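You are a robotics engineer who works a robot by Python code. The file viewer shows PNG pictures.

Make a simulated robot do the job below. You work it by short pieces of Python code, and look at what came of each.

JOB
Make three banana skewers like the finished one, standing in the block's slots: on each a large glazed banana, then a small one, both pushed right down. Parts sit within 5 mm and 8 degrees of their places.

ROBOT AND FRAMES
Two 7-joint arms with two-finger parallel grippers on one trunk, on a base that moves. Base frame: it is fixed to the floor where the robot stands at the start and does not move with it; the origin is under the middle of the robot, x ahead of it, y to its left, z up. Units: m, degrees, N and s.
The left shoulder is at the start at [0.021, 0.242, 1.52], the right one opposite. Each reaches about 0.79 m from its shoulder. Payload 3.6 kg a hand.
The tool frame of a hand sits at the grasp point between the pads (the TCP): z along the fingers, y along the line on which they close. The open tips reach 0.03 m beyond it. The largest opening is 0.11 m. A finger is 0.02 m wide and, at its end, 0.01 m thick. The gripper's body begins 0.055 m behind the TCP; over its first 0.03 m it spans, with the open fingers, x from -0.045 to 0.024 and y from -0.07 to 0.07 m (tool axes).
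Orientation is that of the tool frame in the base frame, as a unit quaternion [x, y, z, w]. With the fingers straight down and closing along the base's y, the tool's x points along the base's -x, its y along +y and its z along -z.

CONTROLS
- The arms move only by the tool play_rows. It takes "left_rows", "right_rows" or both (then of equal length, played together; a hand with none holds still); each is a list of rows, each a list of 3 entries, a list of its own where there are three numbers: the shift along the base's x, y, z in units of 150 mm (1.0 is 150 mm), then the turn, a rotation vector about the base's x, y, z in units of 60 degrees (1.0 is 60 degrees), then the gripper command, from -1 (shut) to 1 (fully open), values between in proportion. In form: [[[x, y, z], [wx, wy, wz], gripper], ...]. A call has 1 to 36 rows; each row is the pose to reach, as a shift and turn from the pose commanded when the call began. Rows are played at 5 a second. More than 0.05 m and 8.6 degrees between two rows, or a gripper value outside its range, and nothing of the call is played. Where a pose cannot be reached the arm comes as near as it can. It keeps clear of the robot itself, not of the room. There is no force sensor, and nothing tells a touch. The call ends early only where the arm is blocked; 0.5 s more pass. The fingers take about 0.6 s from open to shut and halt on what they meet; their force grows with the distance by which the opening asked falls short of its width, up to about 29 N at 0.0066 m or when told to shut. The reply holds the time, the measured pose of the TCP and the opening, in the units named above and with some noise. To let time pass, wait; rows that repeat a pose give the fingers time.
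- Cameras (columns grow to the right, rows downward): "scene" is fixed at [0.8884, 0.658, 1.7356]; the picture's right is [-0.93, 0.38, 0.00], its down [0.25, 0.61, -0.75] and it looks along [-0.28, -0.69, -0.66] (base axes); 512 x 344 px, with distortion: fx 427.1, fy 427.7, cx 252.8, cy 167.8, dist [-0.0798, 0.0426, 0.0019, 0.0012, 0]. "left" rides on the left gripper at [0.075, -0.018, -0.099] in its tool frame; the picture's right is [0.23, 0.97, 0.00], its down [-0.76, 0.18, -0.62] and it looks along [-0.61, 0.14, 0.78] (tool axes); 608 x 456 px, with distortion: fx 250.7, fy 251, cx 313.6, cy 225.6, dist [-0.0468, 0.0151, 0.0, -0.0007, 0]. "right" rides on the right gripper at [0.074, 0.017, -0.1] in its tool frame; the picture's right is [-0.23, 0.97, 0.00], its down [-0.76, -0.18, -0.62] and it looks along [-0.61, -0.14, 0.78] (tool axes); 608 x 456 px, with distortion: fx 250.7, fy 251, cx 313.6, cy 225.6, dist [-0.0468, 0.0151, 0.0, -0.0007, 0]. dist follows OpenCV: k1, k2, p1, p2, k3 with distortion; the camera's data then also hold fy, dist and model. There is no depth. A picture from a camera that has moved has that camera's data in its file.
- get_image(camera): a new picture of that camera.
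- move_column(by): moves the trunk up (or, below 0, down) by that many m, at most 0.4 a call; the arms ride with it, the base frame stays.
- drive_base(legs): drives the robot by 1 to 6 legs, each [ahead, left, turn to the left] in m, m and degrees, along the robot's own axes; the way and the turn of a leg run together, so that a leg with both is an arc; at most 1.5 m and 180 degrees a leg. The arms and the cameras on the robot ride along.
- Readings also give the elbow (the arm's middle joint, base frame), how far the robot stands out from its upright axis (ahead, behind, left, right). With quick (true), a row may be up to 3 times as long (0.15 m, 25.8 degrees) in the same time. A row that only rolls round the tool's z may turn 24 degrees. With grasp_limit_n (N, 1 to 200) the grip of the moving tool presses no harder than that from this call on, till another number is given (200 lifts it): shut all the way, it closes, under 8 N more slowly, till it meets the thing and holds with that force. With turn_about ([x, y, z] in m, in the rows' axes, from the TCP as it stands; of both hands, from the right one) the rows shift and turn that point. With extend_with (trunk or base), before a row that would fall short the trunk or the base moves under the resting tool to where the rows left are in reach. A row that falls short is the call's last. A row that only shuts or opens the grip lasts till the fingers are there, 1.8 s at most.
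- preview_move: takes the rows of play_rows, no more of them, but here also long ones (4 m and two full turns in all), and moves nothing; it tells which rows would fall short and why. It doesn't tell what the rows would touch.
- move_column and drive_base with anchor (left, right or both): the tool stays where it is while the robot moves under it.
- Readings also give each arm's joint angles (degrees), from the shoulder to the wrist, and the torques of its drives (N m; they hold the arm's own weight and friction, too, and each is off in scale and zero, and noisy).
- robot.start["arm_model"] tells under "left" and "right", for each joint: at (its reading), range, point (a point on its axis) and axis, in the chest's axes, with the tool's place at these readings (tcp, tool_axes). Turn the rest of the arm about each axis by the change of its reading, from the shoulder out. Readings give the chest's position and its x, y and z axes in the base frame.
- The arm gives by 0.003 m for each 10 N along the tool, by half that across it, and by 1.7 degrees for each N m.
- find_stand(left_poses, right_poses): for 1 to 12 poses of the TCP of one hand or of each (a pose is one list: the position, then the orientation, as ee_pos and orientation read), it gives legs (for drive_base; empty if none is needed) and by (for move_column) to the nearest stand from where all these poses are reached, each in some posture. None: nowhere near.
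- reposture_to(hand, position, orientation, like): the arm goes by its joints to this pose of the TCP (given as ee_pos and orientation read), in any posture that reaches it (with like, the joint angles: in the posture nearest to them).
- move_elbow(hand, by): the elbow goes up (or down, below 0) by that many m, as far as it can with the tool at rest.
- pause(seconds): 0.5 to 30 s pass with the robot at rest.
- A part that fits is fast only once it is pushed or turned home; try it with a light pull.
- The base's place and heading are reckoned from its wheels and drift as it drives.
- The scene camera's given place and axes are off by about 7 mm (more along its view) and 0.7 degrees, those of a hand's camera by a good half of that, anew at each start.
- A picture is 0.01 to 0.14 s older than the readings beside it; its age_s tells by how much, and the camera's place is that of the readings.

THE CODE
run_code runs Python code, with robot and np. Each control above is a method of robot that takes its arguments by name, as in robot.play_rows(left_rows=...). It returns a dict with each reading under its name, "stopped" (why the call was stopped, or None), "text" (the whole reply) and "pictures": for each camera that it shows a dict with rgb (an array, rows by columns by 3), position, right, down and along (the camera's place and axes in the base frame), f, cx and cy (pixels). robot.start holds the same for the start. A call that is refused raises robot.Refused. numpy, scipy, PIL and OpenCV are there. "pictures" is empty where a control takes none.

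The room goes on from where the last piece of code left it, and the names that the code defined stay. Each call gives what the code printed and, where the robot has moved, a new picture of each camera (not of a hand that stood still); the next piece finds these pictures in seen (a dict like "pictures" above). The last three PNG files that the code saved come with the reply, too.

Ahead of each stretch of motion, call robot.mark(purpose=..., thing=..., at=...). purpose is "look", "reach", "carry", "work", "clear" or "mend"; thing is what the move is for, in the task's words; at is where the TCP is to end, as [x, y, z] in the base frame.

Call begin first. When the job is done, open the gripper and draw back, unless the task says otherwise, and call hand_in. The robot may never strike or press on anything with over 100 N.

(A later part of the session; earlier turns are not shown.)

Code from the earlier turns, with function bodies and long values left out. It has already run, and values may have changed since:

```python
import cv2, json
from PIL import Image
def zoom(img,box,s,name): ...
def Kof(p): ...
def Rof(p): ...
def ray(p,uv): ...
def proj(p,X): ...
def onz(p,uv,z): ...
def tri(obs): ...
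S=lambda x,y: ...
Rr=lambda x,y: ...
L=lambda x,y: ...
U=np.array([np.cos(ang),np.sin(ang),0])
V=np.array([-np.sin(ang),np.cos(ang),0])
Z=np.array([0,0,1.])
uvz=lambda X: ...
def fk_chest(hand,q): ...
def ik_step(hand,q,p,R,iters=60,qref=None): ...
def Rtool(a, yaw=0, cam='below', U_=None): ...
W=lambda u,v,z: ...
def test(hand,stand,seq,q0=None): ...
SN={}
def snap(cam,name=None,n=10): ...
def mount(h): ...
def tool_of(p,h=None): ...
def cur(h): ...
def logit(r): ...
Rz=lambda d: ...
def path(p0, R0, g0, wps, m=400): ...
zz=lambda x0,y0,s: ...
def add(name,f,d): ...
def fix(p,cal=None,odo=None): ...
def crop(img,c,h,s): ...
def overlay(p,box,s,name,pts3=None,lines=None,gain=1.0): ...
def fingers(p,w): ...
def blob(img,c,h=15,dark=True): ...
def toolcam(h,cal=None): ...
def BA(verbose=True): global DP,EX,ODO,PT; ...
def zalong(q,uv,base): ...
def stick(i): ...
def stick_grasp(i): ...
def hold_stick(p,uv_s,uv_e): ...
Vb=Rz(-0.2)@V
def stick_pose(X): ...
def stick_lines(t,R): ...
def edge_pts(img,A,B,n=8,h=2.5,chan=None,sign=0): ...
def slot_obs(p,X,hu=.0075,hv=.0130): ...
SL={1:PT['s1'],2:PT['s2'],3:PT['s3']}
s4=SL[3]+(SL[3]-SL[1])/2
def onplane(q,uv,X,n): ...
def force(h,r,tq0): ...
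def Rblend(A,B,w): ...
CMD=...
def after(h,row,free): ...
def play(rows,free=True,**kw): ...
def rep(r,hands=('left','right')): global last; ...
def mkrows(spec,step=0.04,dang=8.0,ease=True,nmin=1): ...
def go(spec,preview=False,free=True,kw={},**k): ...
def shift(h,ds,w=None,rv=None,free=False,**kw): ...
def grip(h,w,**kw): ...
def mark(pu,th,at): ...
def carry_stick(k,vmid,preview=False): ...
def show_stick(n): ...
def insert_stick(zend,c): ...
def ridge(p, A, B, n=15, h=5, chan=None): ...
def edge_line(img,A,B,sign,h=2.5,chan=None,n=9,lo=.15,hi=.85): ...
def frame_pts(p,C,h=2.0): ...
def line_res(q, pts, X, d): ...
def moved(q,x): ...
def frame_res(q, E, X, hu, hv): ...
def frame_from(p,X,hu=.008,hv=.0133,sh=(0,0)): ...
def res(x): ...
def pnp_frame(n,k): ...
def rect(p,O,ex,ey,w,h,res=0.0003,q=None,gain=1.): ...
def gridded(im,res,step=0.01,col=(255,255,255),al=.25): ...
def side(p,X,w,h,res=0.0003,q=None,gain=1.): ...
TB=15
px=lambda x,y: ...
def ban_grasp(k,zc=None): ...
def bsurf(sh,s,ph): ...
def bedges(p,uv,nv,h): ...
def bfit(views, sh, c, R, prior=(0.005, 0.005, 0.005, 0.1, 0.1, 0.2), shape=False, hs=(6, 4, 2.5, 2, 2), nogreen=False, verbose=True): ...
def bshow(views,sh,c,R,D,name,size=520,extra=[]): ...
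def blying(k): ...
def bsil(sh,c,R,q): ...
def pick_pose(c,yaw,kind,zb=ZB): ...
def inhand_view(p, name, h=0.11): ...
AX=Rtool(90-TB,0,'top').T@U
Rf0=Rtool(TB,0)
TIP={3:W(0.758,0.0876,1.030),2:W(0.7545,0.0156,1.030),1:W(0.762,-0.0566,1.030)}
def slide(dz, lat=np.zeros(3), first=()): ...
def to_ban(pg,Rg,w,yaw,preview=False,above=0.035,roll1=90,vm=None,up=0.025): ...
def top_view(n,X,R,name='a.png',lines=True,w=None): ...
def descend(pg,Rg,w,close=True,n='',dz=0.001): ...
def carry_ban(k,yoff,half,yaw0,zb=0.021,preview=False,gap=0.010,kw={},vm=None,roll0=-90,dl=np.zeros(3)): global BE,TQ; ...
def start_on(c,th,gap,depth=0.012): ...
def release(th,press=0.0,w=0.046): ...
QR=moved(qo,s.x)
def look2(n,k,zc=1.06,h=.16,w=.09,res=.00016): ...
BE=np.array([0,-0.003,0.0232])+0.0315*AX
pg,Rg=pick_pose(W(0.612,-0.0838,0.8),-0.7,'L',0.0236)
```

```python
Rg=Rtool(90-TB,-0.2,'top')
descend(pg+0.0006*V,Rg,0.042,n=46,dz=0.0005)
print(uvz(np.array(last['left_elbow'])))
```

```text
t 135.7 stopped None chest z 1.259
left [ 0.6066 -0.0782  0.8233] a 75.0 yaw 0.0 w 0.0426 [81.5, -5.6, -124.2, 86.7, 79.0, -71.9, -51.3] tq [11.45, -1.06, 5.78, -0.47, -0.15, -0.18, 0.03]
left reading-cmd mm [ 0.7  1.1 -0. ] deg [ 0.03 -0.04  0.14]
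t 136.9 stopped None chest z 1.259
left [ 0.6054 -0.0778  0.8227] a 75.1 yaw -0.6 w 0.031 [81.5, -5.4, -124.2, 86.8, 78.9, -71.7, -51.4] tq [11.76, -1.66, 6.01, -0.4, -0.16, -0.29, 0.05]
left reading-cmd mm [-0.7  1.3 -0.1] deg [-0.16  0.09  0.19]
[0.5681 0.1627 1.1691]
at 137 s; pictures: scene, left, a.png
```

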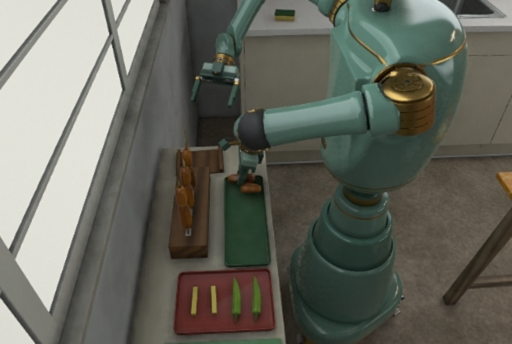

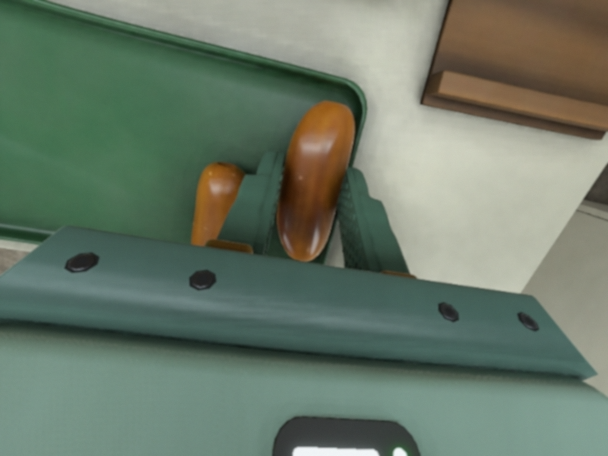

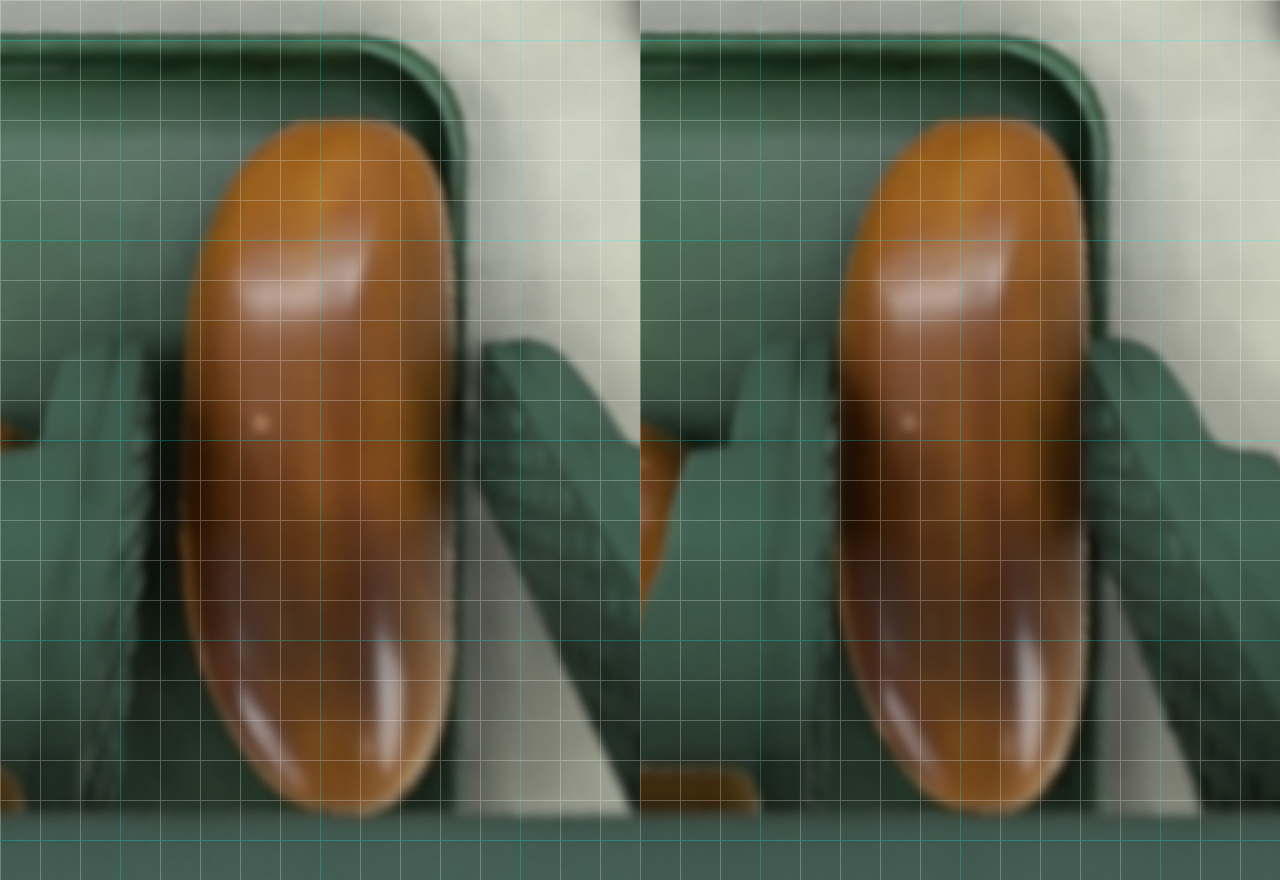

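```python
def ban_spec(k,yoff,half,zb,vm):
    global BE
    BE=np.array([0,yoff,zb])+half*AX;pf=TIP[k]+0.01*Z-Rf0@BE;p0,R0=CMD['left'][:2]
    return {'left':[(p0+0.05*Z,R0,0),(W(0.625,vm,1.0),Rtool(45,0,'top')@Rz(-90),0,-90),(pf-0.025*U+0.012*Z,Rf0@Rz(6),0,-84),(pf,Rf0,0,-6)]}
def prev_all(spec,dz):
    rows,poses=mkrows(spec);rr=[list(x) for x in rows['left_rows']]
    for d in np.linspace(0,dz,5)[1:]: rr.append([[rr[len(rows['left_rows'])-1][0][0],rr[len(rows['left_rows'])-1][0][1],rows['left_rows'][-1][0][2]-d/.15],rows['left_rows'][-1][1],-1])
    print(len(rr),robot.preview_move(left_rows=rr)['text'])
    C=np.array(last['chest axes']).T;c=np.array(last['chest position']);q=np.array(last['left_joint angles'],float)
    pl=poses['left']+[(poses['left'][-1][0]-d*Z,poses['left'][-1][1]) for d in np.linspace(0,dz,5)[1:]]
    for j,(p,R) in enumerate(pl):
        q,e=ik_step('left',q,C.T@(p-c),C.T@R)
        if j%5==0 or j==len(pl)-1: print(np.round(q),round(e,4),uvz(c+C@fk_chest('left',q)[2][3]))
TIP[1]=W(0.7625,-0.0566,1.03)
spec=ban_spec(1,0.0035,0.0402,0.0235,-0.06);prev_all(spec,0.19)
```

```text
31 every row is in reach
[  85.   -5. -123.   90.   82.  -74.  -51.] 0.0 [0.5747 0.1648 1.1854]
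[  99.   -3. -119.  106.   85.  -84.   -6.] 0.0 [0.5845 0.174  1.2638]
[ 102.   -4. -120.  113.   79.  -95.   45.] 0.0 [0.583  0.1694 1.2809]
[ 105.   -5. -120.  117.   78. -110.   94.] 0.0 [0.581  0.1657 1.2962]
[ 107.   -5. -120.  117.   75. -125.  137.] 0.0 [0.5794 0.165  1.306 ]
[ 102.    0. -118.  107.   59. -118.  159.] 0.0 [0.5855 0.1908 1.2799]
[  79.  -10. -136.   78.   38. -104.  167.] 0.0 [0.56   0.1439 1.1508]
at 137 s; pictures: scene
```

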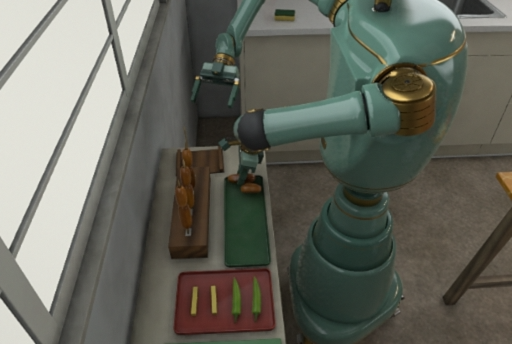

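```python
mark('carry','large banana',spec['left'][-1][0]);go(spec);TQ=last['left_joint torques']
look2(47,1)
```

```text
t 142.8 stopped None chest z 1.259
left [ 0.7401 -0.0599  1.0874] a 15.1 yaw 0.3 w 0.0303 [93.7, 3.6, -111.1, 105.2, 51.7, -119.1, 152.9] tq [13.17, -0.3, 7.38, -0.53, -0.85, -0.89, 0.07]
left reading-cmd mm [0.3 0.2 1.2] deg [0.16 0.08 0.24]
right of side view [ 0.8969 -0.4422  0.    ] centre px 281.0 499.5 elbow [0.5867 0.2081 1.2367]
at 143 s; pictures: scene, left, a.png
```

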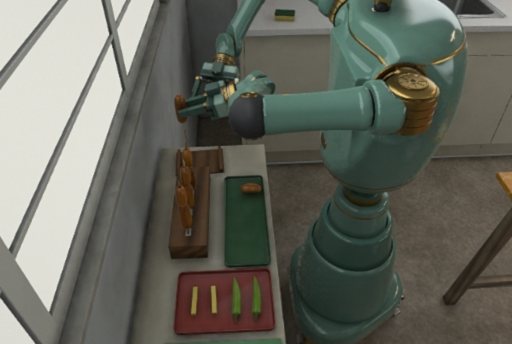

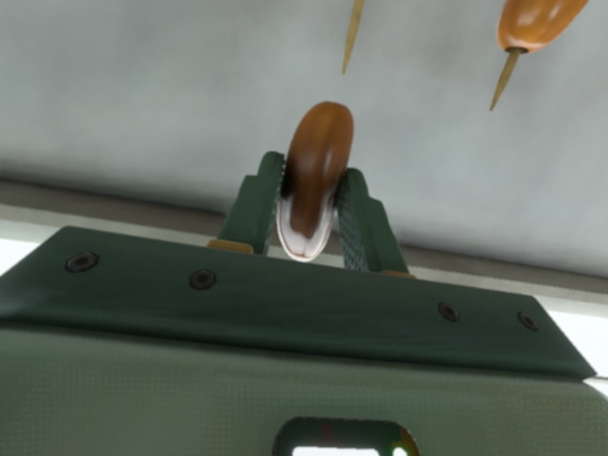

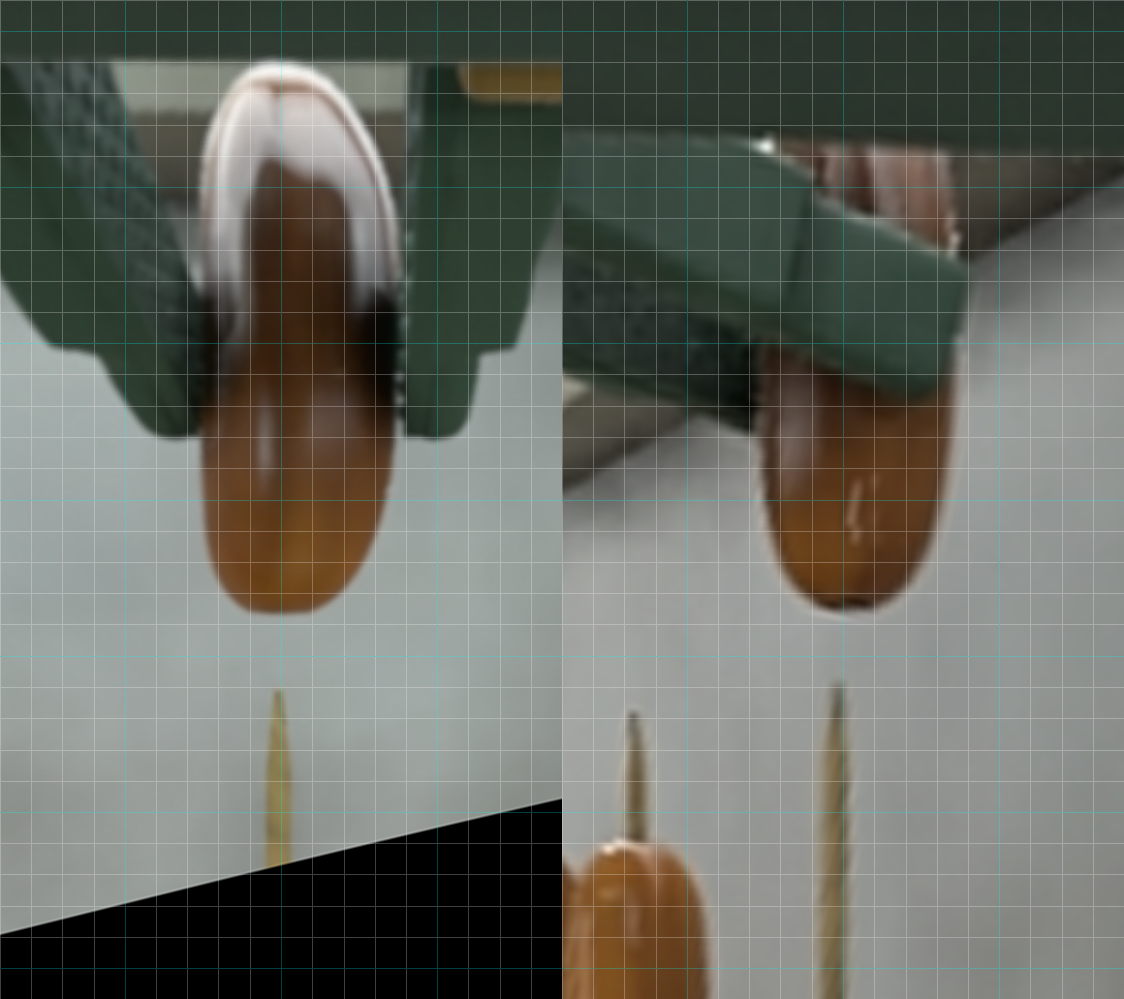

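```python
start_on(-0.0018*U-0.0002*V,'large banana',0.012)
look2(48,1,zc=1.04)
```

```text
t 144.2 stopped None chest z 1.2592
left [ 0.7394 -0.0605  1.0632] a 15.0 yaw 0.3 w 0.0303 [87.9, 4.1, -110.3, 103.4, 46.2, -119.1, 151.1] tq [13.58, -0.48, 7.53, 0.23, -0.86, -0.73, 0.03]
left reading-cmd mm [ 1.3 -0.2  0.7] deg [ 0.1  -0.01  0.26]
force [1.1874 0.8557 0.0001]
right of side view [ 0.8969 -0.4422  0.    ] centre px 281.0 499.5 elbow [0.5847 0.21   1.2074]
at 144 s; pictures: scene, left, a.png
```

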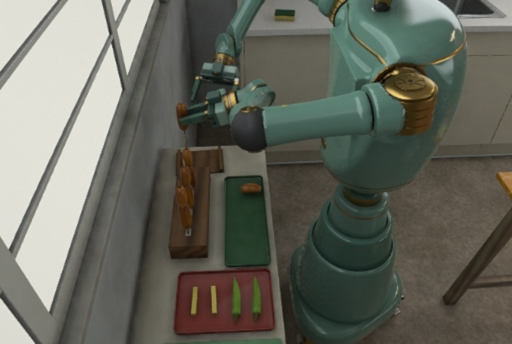

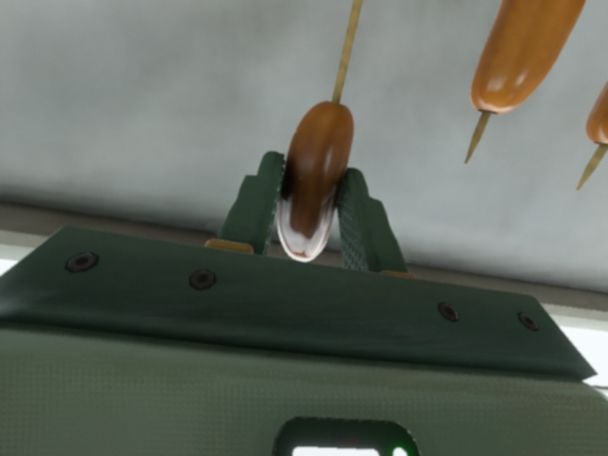

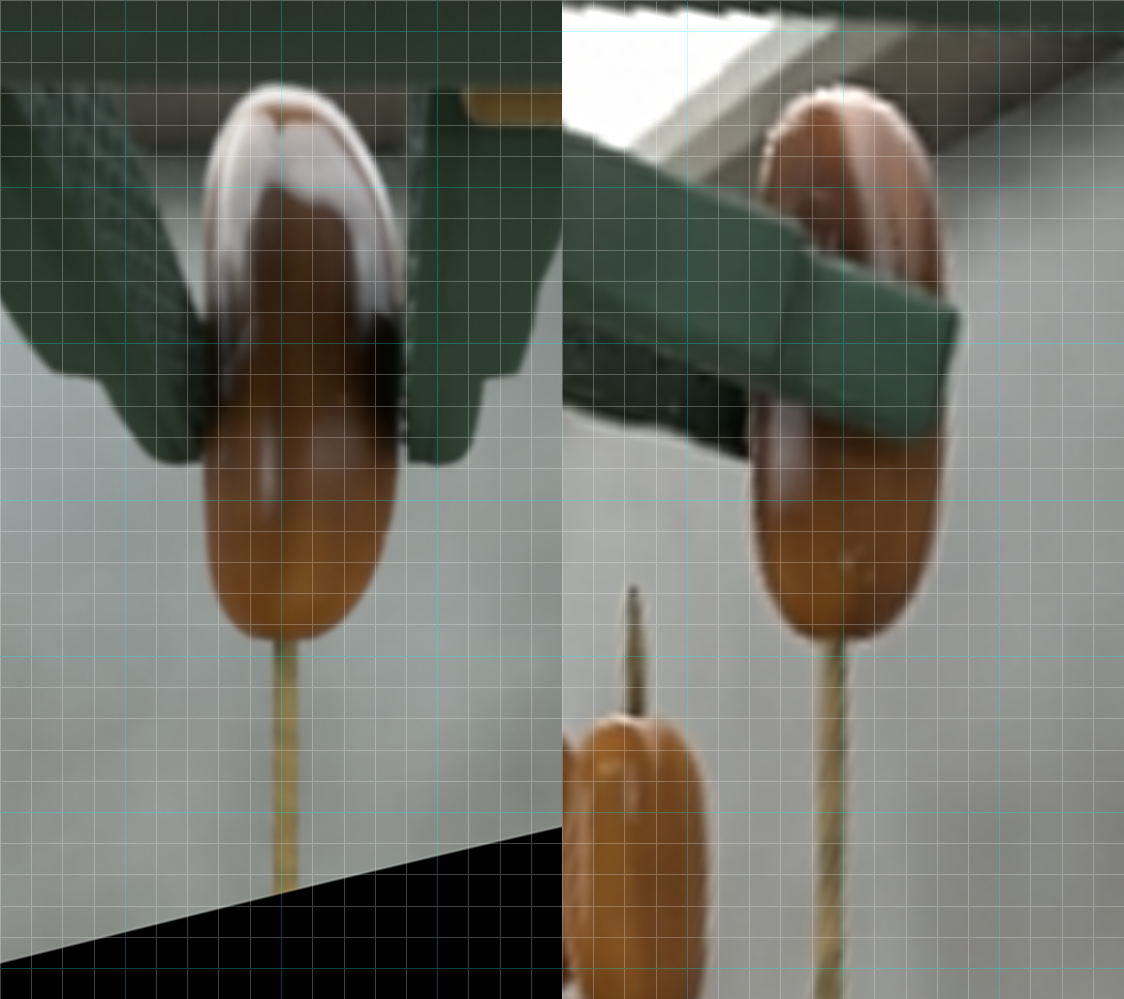

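```python
t=robot.preview_move(left_rows=[[[0,0,-0.167/0.15],[0,0,0],-1]])['text'];print(t);assert 'every row' in t
slide(0.1665,lambda s:-0.0038*U*min(1,1.5*s),first=(0.012,))
look2(49,1,zc=0.90,w=.12)
```

```text
every row is in reach
t 146.7 stopped None chest z 1.2595
left [ 0.7354 -0.0619  0.9009] a 14.2 yaw 0.3 w 0.0308 [64.8, 0.2, -115.0, 79.4, 17.9, -104.1, 149.1] tq [6.58, -2.04, 3.12, 0.35, 1.39, 1.08, 0.15]
left reading-cmd mm [ 1.1 -1.7  4.9] deg [ 0.2  -0.8   0.19]
force [ 5.1017  1.1791 11.2907]
right of side view [ 0.8969 -0.4422  0.    ] centre px 374.5 499.5 elbow [0.5393 0.1896 1.0896]
at 147 s; pictures: scene, left, a.png
```

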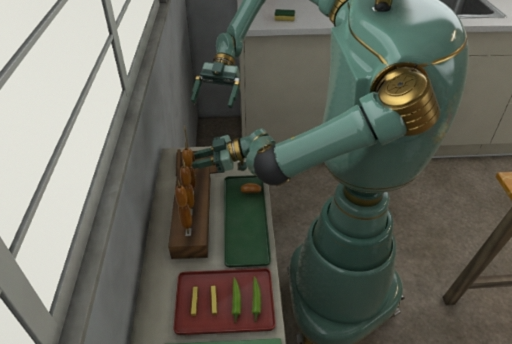

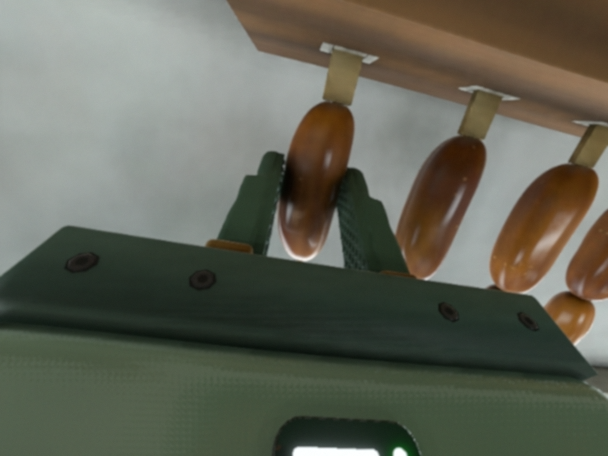

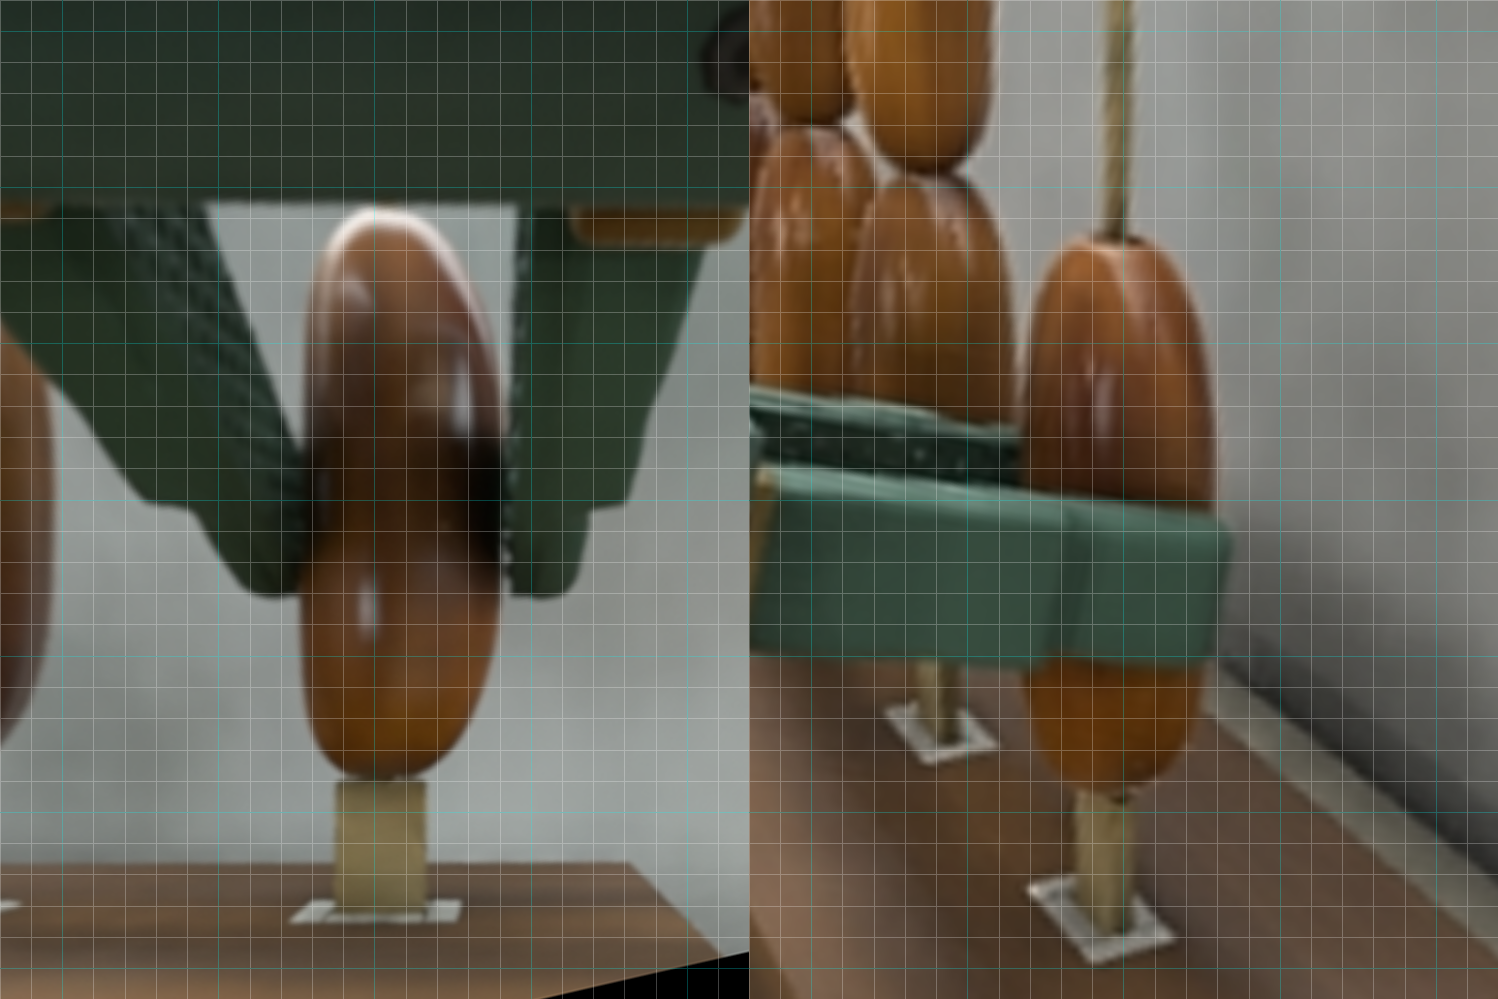

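```python
mark('clear','large banana',CMD['left'][0]-0.05*U+0.02*Z)
shift('left',[0.006*Z],0.048)
pg,Rg=pick_pose(W(0.5802,-0.0315,0.7985),-3,'S',0.0225);print(uvz(pg))
to_ban(pg,Rg,0.044,0,True,vm=-0.045)
to_ban(pg,Rg,0.044,0,vm=-0.045)
top_view(50,pg+Rg[:,2]*0.0225,Rg)
```

```text
t 147.5 stopped None chest z 1.2601
left [ 0.7357 -0.0607  0.9019] a 15.0 yaw 0.1 w 0.0479 [65.0, 0.5, -114.5, 80.2, 18.5, -103.9, 148.8] tq [11.96, -3.78, 6.31, 0.95, -0.71, -0.7, 0.09]
left reading-cmd mm [ 1.4 -0.4 -0.1] deg [-0.09  0.02  0.08]
[ 0.5742 -0.034   0.8202]
28 rows every row is in reach
[ 0.7137 -0.0605  0.9125] [ 0.5981 -0.0779  0.8664] [ 0.5302 -0.0607  0.9617]
[ 0.6637 -0.0556  0.9328] [ 0.5457 -0.0629  0.8903] [ 0.4826 -0.0557  0.9902]
[ 0.6536 -0.0527  0.9361] [ 0.5326 -0.0405  0.9043] [ 0.478  -0.0528  1.0086]
[ 0.648  -0.0508  0.9378] [ 0.5273 -0.02    0.9214] [ 0.4792 -0.0508  1.025 ]
[ 0.6438 -0.0492  0.9389] [ 0.5275 -0.0017  0.9412] [ 0.483  -0.0492  1.0401]
[ 0.6398 -0.0478  0.9396] [0.5325 0.0133 0.9629] [ 0.4881 -0.0477  1.054 ]
[ 0.6347 -0.0462  0.9399] [0.541  0.0245 0.9848] [ 0.4933 -0.0461  1.0668]
[ 0.6268 -0.0443  0.9396] [0.5509 0.0315 1.0051] [ 0.4966 -0.0443  1.078 ]
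[ 0.618  -0.0423  0.9347] [0.5631 0.0338 1.0183] [ 0.4998 -0.0421  1.0834]
[ 0.6092 -0.0404  0.9248] [0.5772 0.0311 1.0231] [ 0.5037 -0.0397  1.0829]
[ 0.6004 -0.0386  0.911 ] [0.5917 0.0238 1.0197] [ 0.5084 -0.0374  1.0772]
[ 0.5916 -0.0369  0.8942] [0.6049 0.0124 1.009 ] [ 0.5136 -0.0351  1.0674]
[ 0.5828 -0.0354  0.8751] [ 0.6152 -0.0025  0.992 ] [ 0.5192 -0.0331  1.0542]
[ 0.5756 -0.0342  0.8584] [ 0.6206 -0.0165  0.9743] [ 0.5242 -0.0317  1.0413]
t 153.5 stopped None chest z 1.2599
left [ 0.5734 -0.0326  0.8546] a 75.2 yaw -3.6 w 0.045 [87.4, 2.1, -125.7, 104.8, 75.8, -74.7, -44.0] tq [12.29, -1.09, 6.49, 0.58, -0.2, -0.27, 0.09]
left reading-cmd mm [-0.9  1.4 -0.6] deg [-0.12  0.17 -0.1 ]
at 153 s; pictures: scene, left, a.png
```

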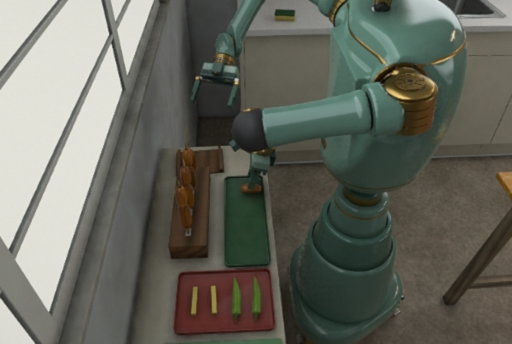

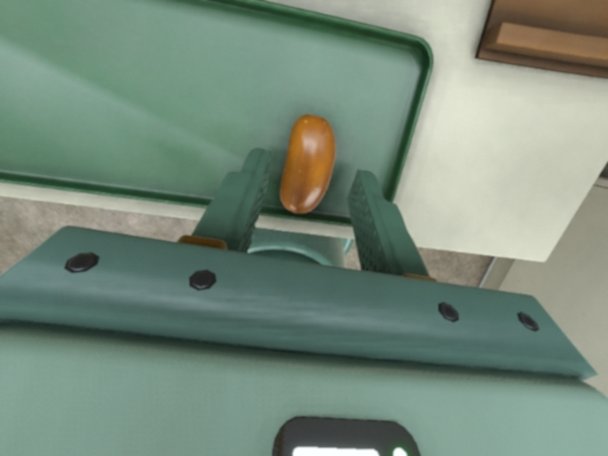

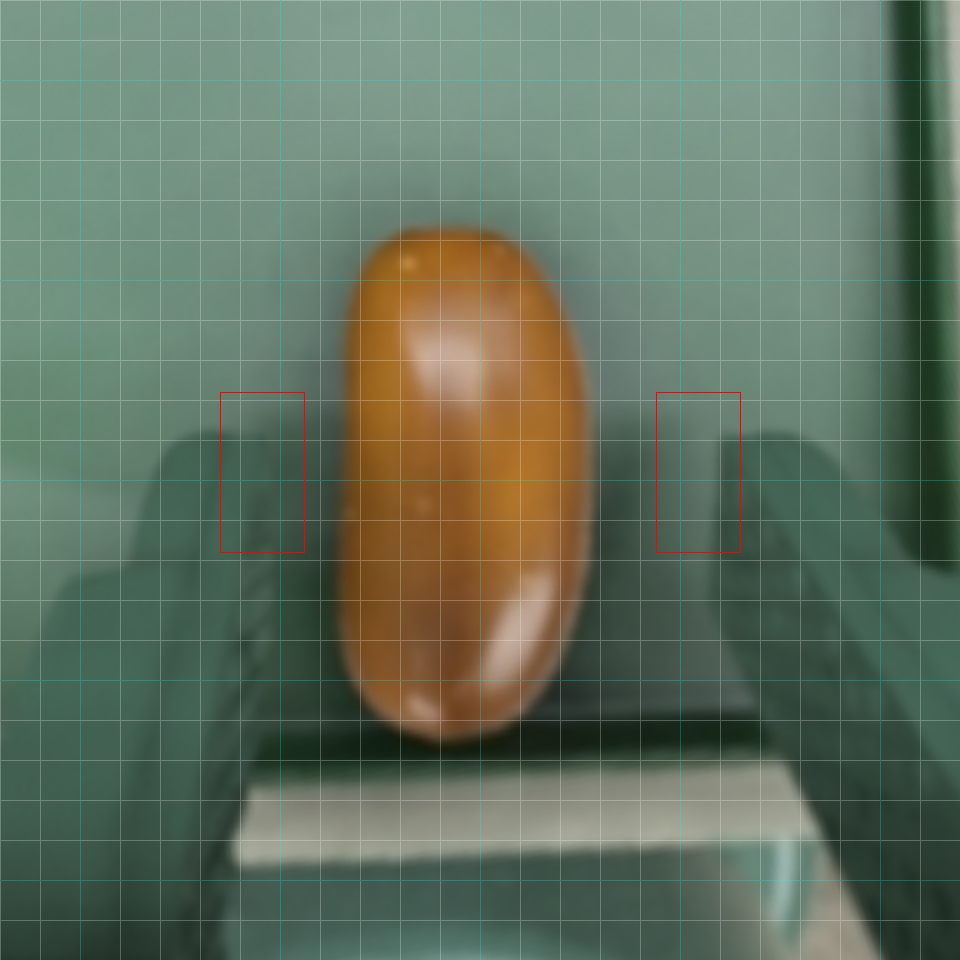

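```python
descend(pg+0.0005*V,Rg,0.042,n=51,dz=0.0)
b=snap('right','R51',6);A,B=ridge(b,(302,168),(308,195),h=5);X=onplane(QR,B,SL[1],Vb);print('stick 1 near tip',uvz(X))
TIP[1]=W(uvz(X)[0],-0.0566,1.03)
spec=ban_spec(1,-0.003,0.0315,0.0232,-0.045);prev_all(spec,0.105)
```

```text
t 155.1 stopped None chest z 1.2599
left [ 0.5735 -0.0347  0.8178] a 75.1 yaw -3.5 w 0.0423 [82.4, 1.0, -127.6, 99.3, 71.4, -72.4, -45.5] tq [11.82, -1.82, 6.1, 0.63, -0.15, -0.2, 0.11]
left reading-cmd mm [-0.7 -1.2 -2.4] deg [-0.08  0.1  -0.12]
t 156.7 stopped None chest z 1.2599
left [ 0.5742 -0.0349  0.8189] a 74.9 yaw -2.8 w 0.0263 [82.3, 0.8, -127.7, 99.3, 71.3, -72.6, -45.2] tq [11.49, -1.2, 6.31, 0.36, -0.15, -0.18, 0.08]
left reading-cmd mm [ 0.1 -1.2 -1. ] deg [ 0.07 -0.08 -0.05]
stick 1 near tip [ 0.7571 -0.0566  1.0212]
32 every row is in reach
[  86.    2. -126.  103.   74.  -74.  -44.] 0.0 [0.58   0.2018 1.1897]
[  99.    2. -120.  116.   81.  -86.   -5.] 0.0 [0.5877 0.2042 1.2621]
[ 100.    1. -120.  118.   78.  -98.   42.] 0.0 [0.5869 0.1937 1.2724]
[ 101.   -1. -119.  119.   76. -111.   86.] 0.0 [0.5861 0.1875 1.2784]
[ 102.   -1. -118.  119.   74. -127.  129.] 0.0 [0.5855 0.1833 1.281 ]
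[  97.    2. -115.  112.   60. -127.  157.] 0.0 [0.5876 0.2027 1.2576]
[  88.   -1. -123.   98.   45. -115.  162.] 0.0 [0.582  0.1885 1.2036]
[  85.   -2. -126.   94.   42. -113.  163.] 0.0 [0.5782 0.1818 1.188 ]
at 157 s; pictures: scene, left, a.png
```

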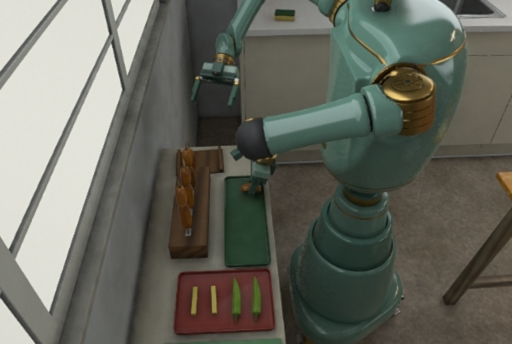

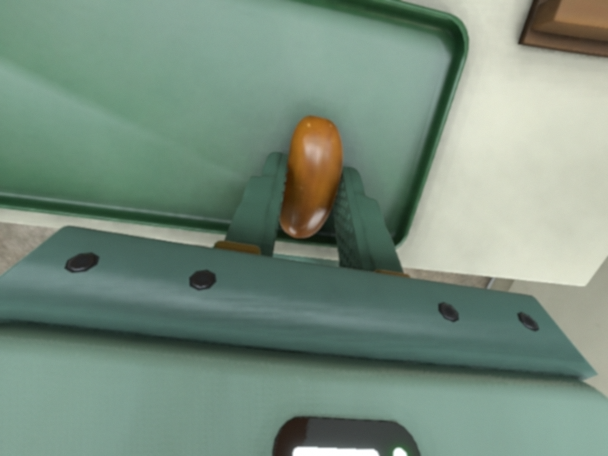

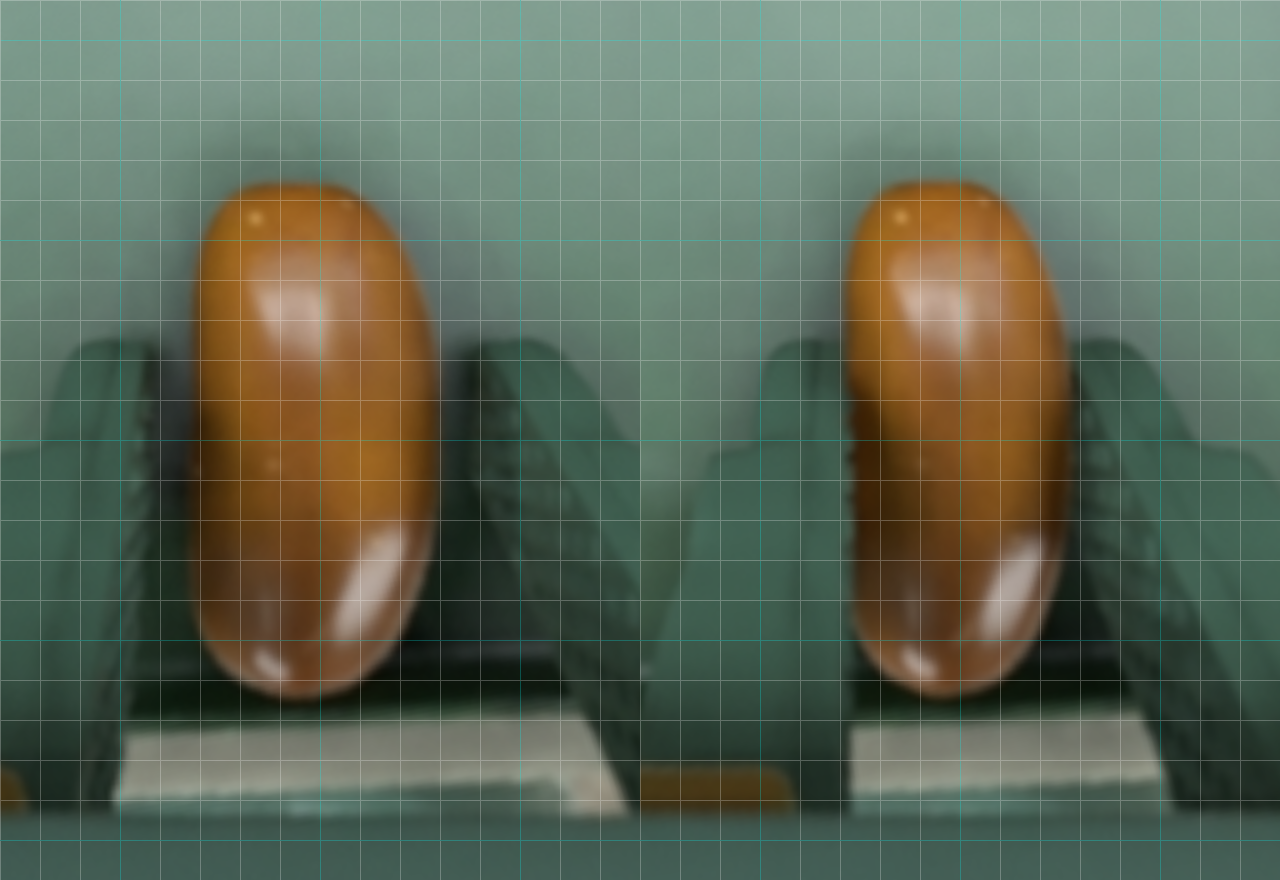

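```python
spec=ban_spec(1,-0.0027,0.0318,0.0232,-0.045)
mark('carry','small banana',spec['left'][-1][0]);go(spec);TQ=last['left_joint torques']
look2(52,1)
```

```text
t 162.9 stopped None chest z 1.2605
left [ 0.7349 -0.0539  1.0789] a 15.2 yaw -0.2 w 0.0262 [91.6, 5.2, -111.2, 106.5, 49.4, -119.4, 153.0] tq [13.07, -0.54, 7.64, -0.1, -0.78, -0.87, 0.07]
left reading-cmd mm [ 0.2 -0.   1.1] deg [-0.14  0.2  -0.15]
right of side view [ 0.9038 -0.4279  0.    ] centre px 281.0 499.5 elbow [0.592  0.2152 1.2285]
at 163 s; pictures: scene, left, a.png
```

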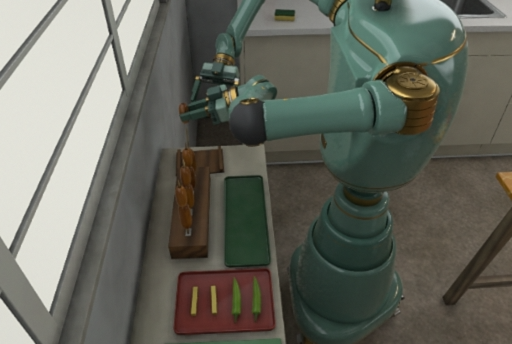

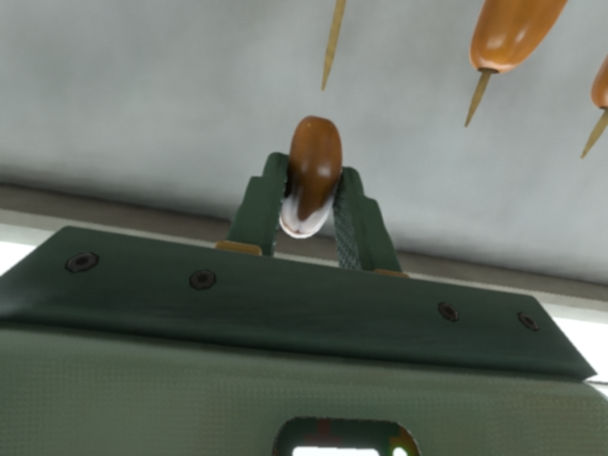

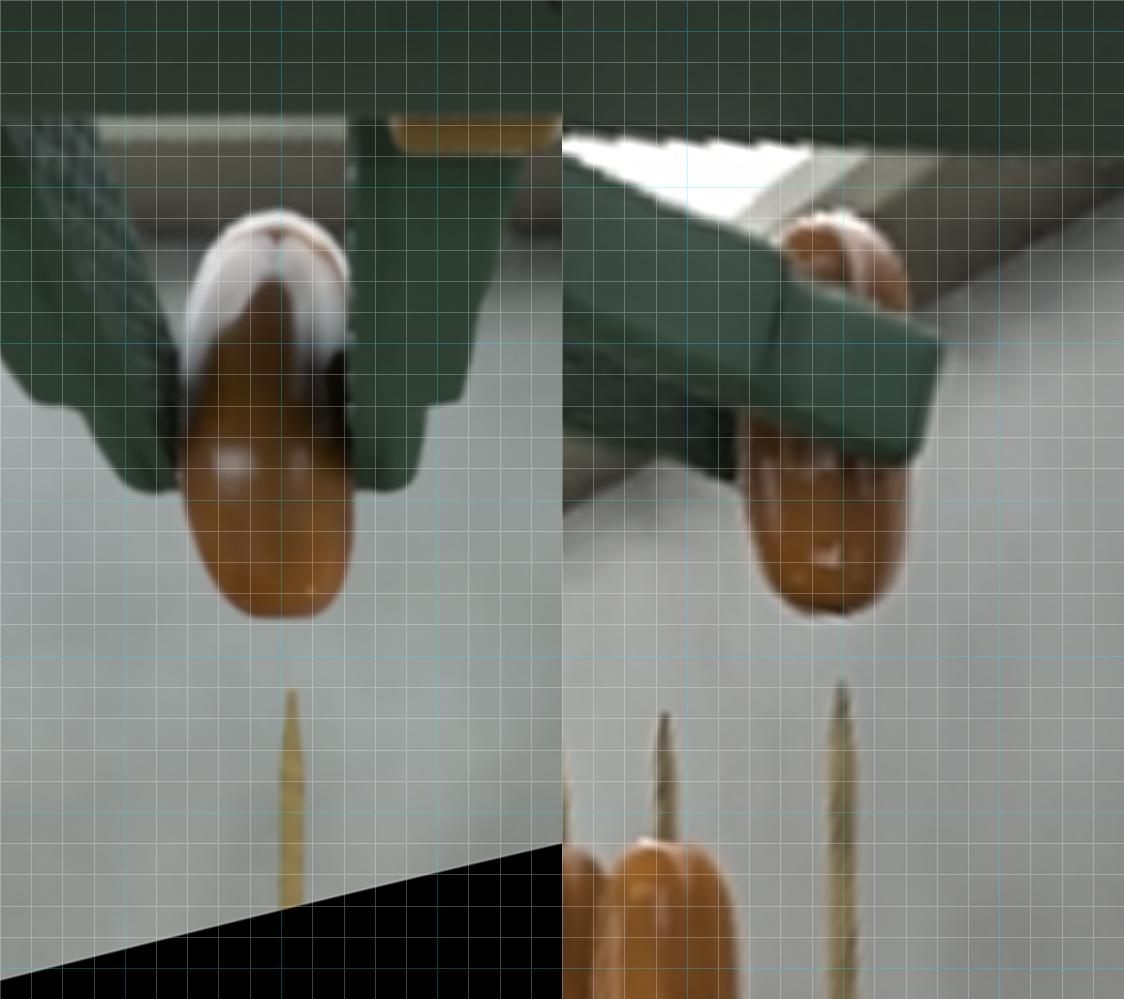

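```python
start_on(0.0012*U-0.0019*V,'small banana',0.0113)
look2(53,1,zc=1.04)
```

```text
t 164.3 stopped None chest z 1.2597
left [ 0.7373 -0.0553  1.0556] a 15.2 yaw -0.3 w 0.0262 [87.1, 5.0, -110.8, 104.0, 44.7, -118.5, 151.3] tq [13.0, -1.42, 7.3, -0.38, -0.96, -0.71, 0.03]
left reading-cmd mm [1.4 0.5 0.9] deg [-0.01  0.2  -0.3 ]
force [-1.7808  1.9799  0.5391]
right of side view [ 0.9038 -0.4279  0.    ] centre px 281.0 499.5 elbow [0.5819 0.2133 1.2011]
at 164 s; pictures: scene, left, a.png
```

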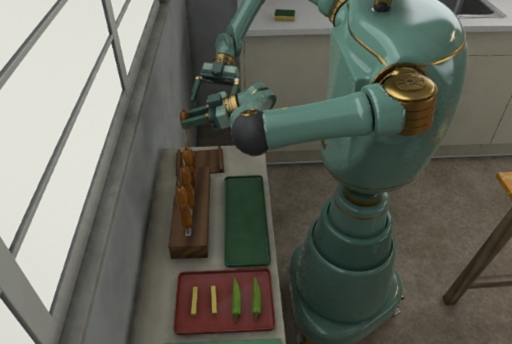

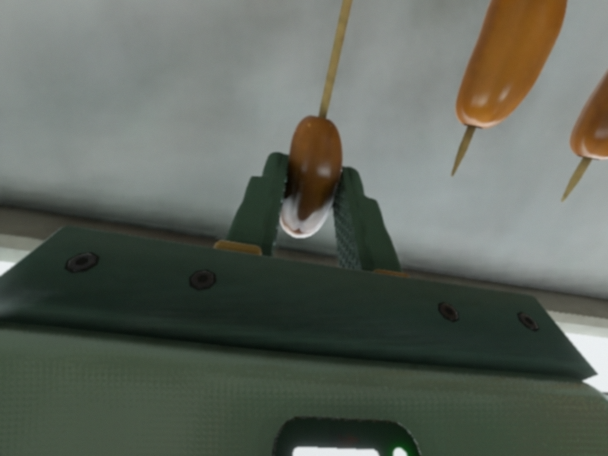

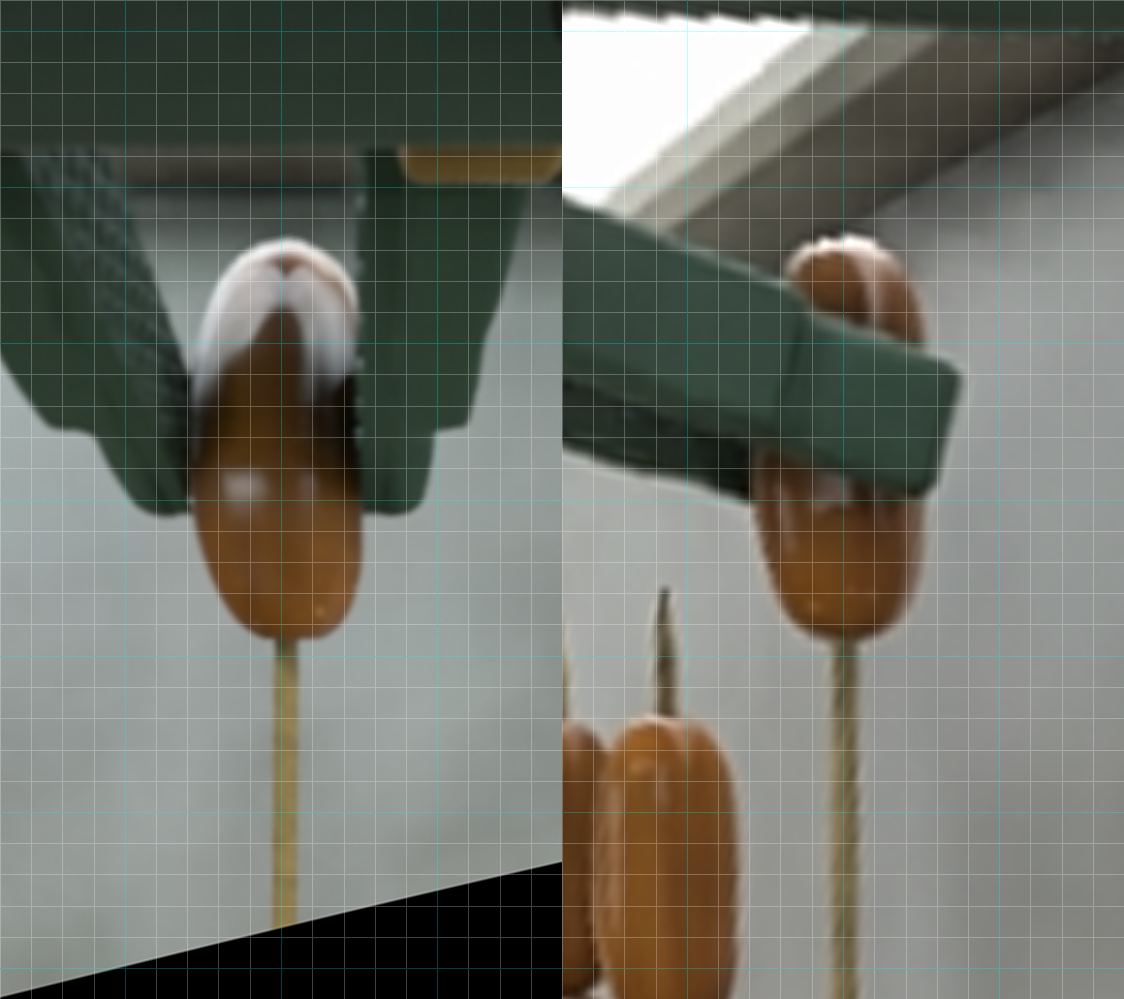

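```python
slide(0.082,0.0005*U+0.0007*V,first=(0.012,))
look2(54,1,zc=0.94,w=.12,h=.22,res=.0002)
```

```text
t 165.9 stopped None chest z 1.2613
left [ 0.7369 -0.0563  0.9788] a 14.0 yaw -0.0 w 0.0263 [74.9, 3.9, -112.8, 94.1, 29.7, -113.0, 149.5] tq [5.48, -1.51, 2.27, 0.58, 2.14, 1.64, 0.17]
left reading-cmd mm [ 0.4 -1.2  6.1] deg [ 0.07 -1.    0.01]
force [ 3.3626  1.2531 15.1159]
right of side view [ 0.9038 -0.4279  0.    ] centre px 300.0 550.0 elbow [0.5619 0.2081 1.141 ]
at 166 s; pictures: scene, left, a.png
```

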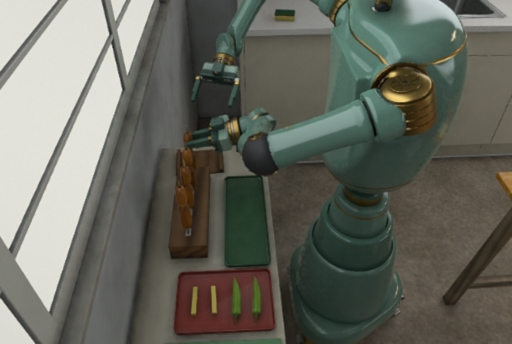

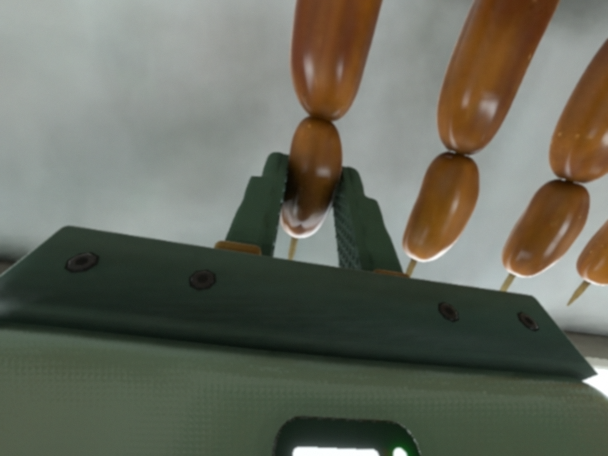

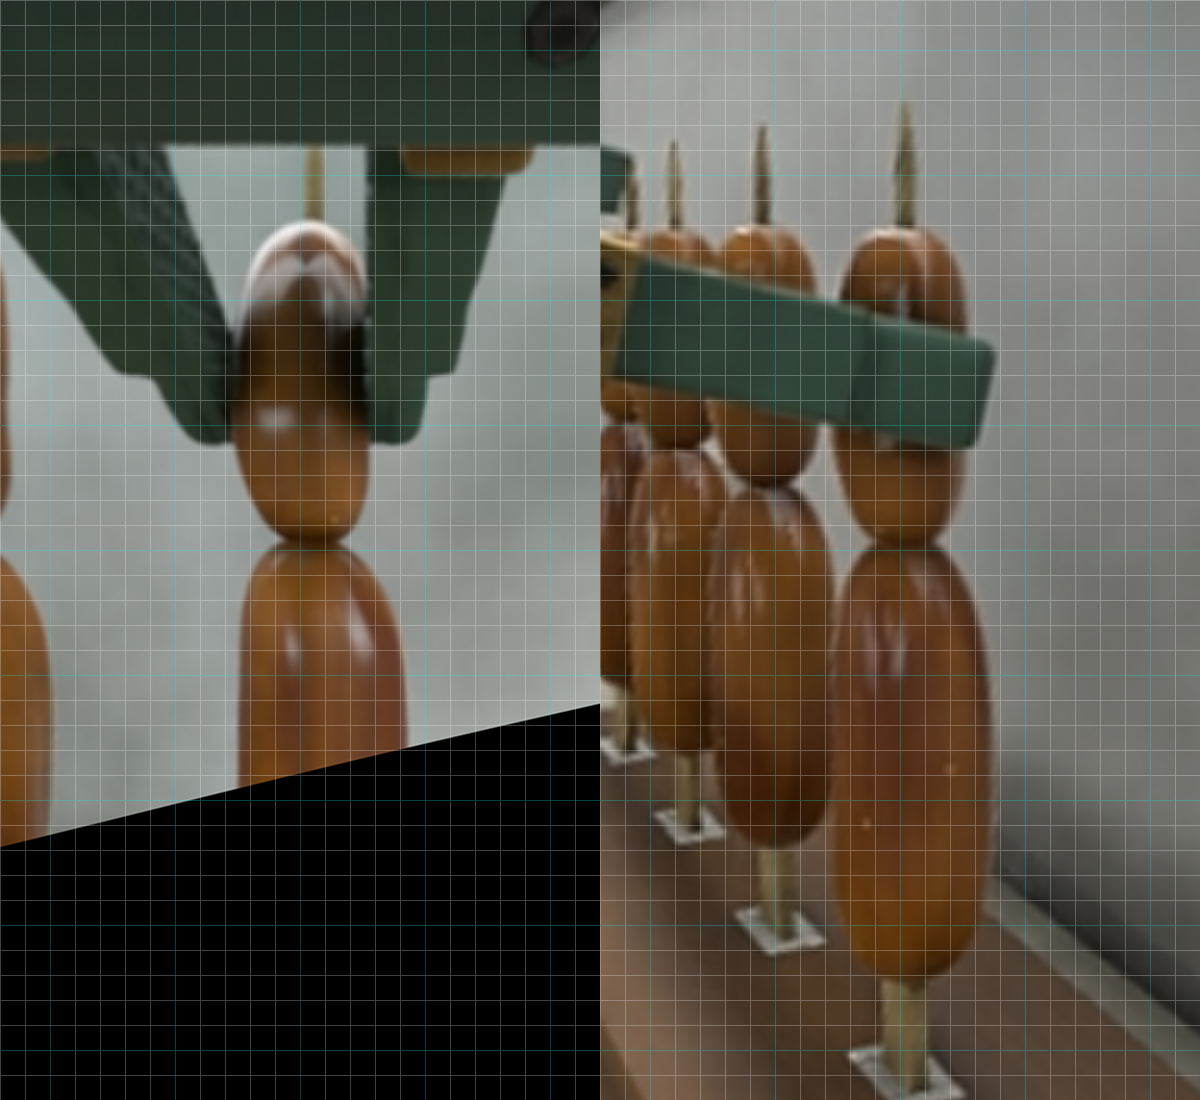

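```python
pe=W(0.575,0.035,0.985);mark('clear','small banana',pe)
shift('left',[0.006*Z],0.046)
p0,R0=CMD['left'][:2]
spec={'left':[(p0-0.055*U+0.002*Z,R0,0.048),(pe,Rtool(22,0),0.11)]}
go(spec,preview=True);go(spec,step=0.035)
robot.pause(seconds=1.0)
a=snap('left','L55',10);b=snap('right','R55',10);s_=snap('scene','S55',8)
c=(SL[1]+s4)/2*[1,1,0]+0.935*Z
Image.fromarray(gridded(rect(a,c,-Vb,-Z,.30,.23,.0002),.0002,.005,al=.18)).save('a.png')
Image.fromarray(np.hstack([side(b,X*[1,1,0]+.935*Z,.06,.23,.00025,q=QR)[0] for X in(s4,SL[3],SL[2],SL[1])])).save('b.png')
Image.fromarray(np.hstack([cv2.resize(np.clip(x[100:344,130:310]*1.4,0,255).astype(np.uint8),None,fx=4,fy=4,interpolation=cv2.INTER_CUBIC) for x in(SN['S0']['rgb'],s_['rgb'])])).save('c.png')
```

```text
t 166.8 stopped None chest z 1.259
left [ 0.7358 -0.0561  0.9785] a 15.0 yaw -0.1 w 0.0461 [75.0, 4.2, -112.2, 95.0, 30.6, -113.1, 148.9] tq [12.98, -1.64, 6.93, 0.84, -0.75, -0.69, 0.06]
left reading-cmd mm [-0.7 -1.  -0.2] deg [ 0.05 -0.05 -0.06]
7 rows left hand would fall short: row 4, 5, 6, 7 (row 4: the arm would meet the robot's body; short by 0.012 m and 1.0 degrees; the last pose is in reach with the trunk moved by 0.1 m; with extend_with the robot looks for a place from which the rows are in reach)
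t 168.3 stopped None chest z 1.2593
left [ 0.6256 -0.028   0.9851] a 16.9 yaw -0.1 w 0.0773 [56.4, 12.2, -102.5, 116.3, 26.2, -136.5, 146.5] tq [8.87, -3.18, 6.04, 2.83, -0.9, -0.78, 0.11]
left reading-cmd mm [ 50.6 -63.    0.1] deg [-0.06 -5.07 -0.05]
at 169 s; pictures: scene, left, a.png, b.png, c.png
```

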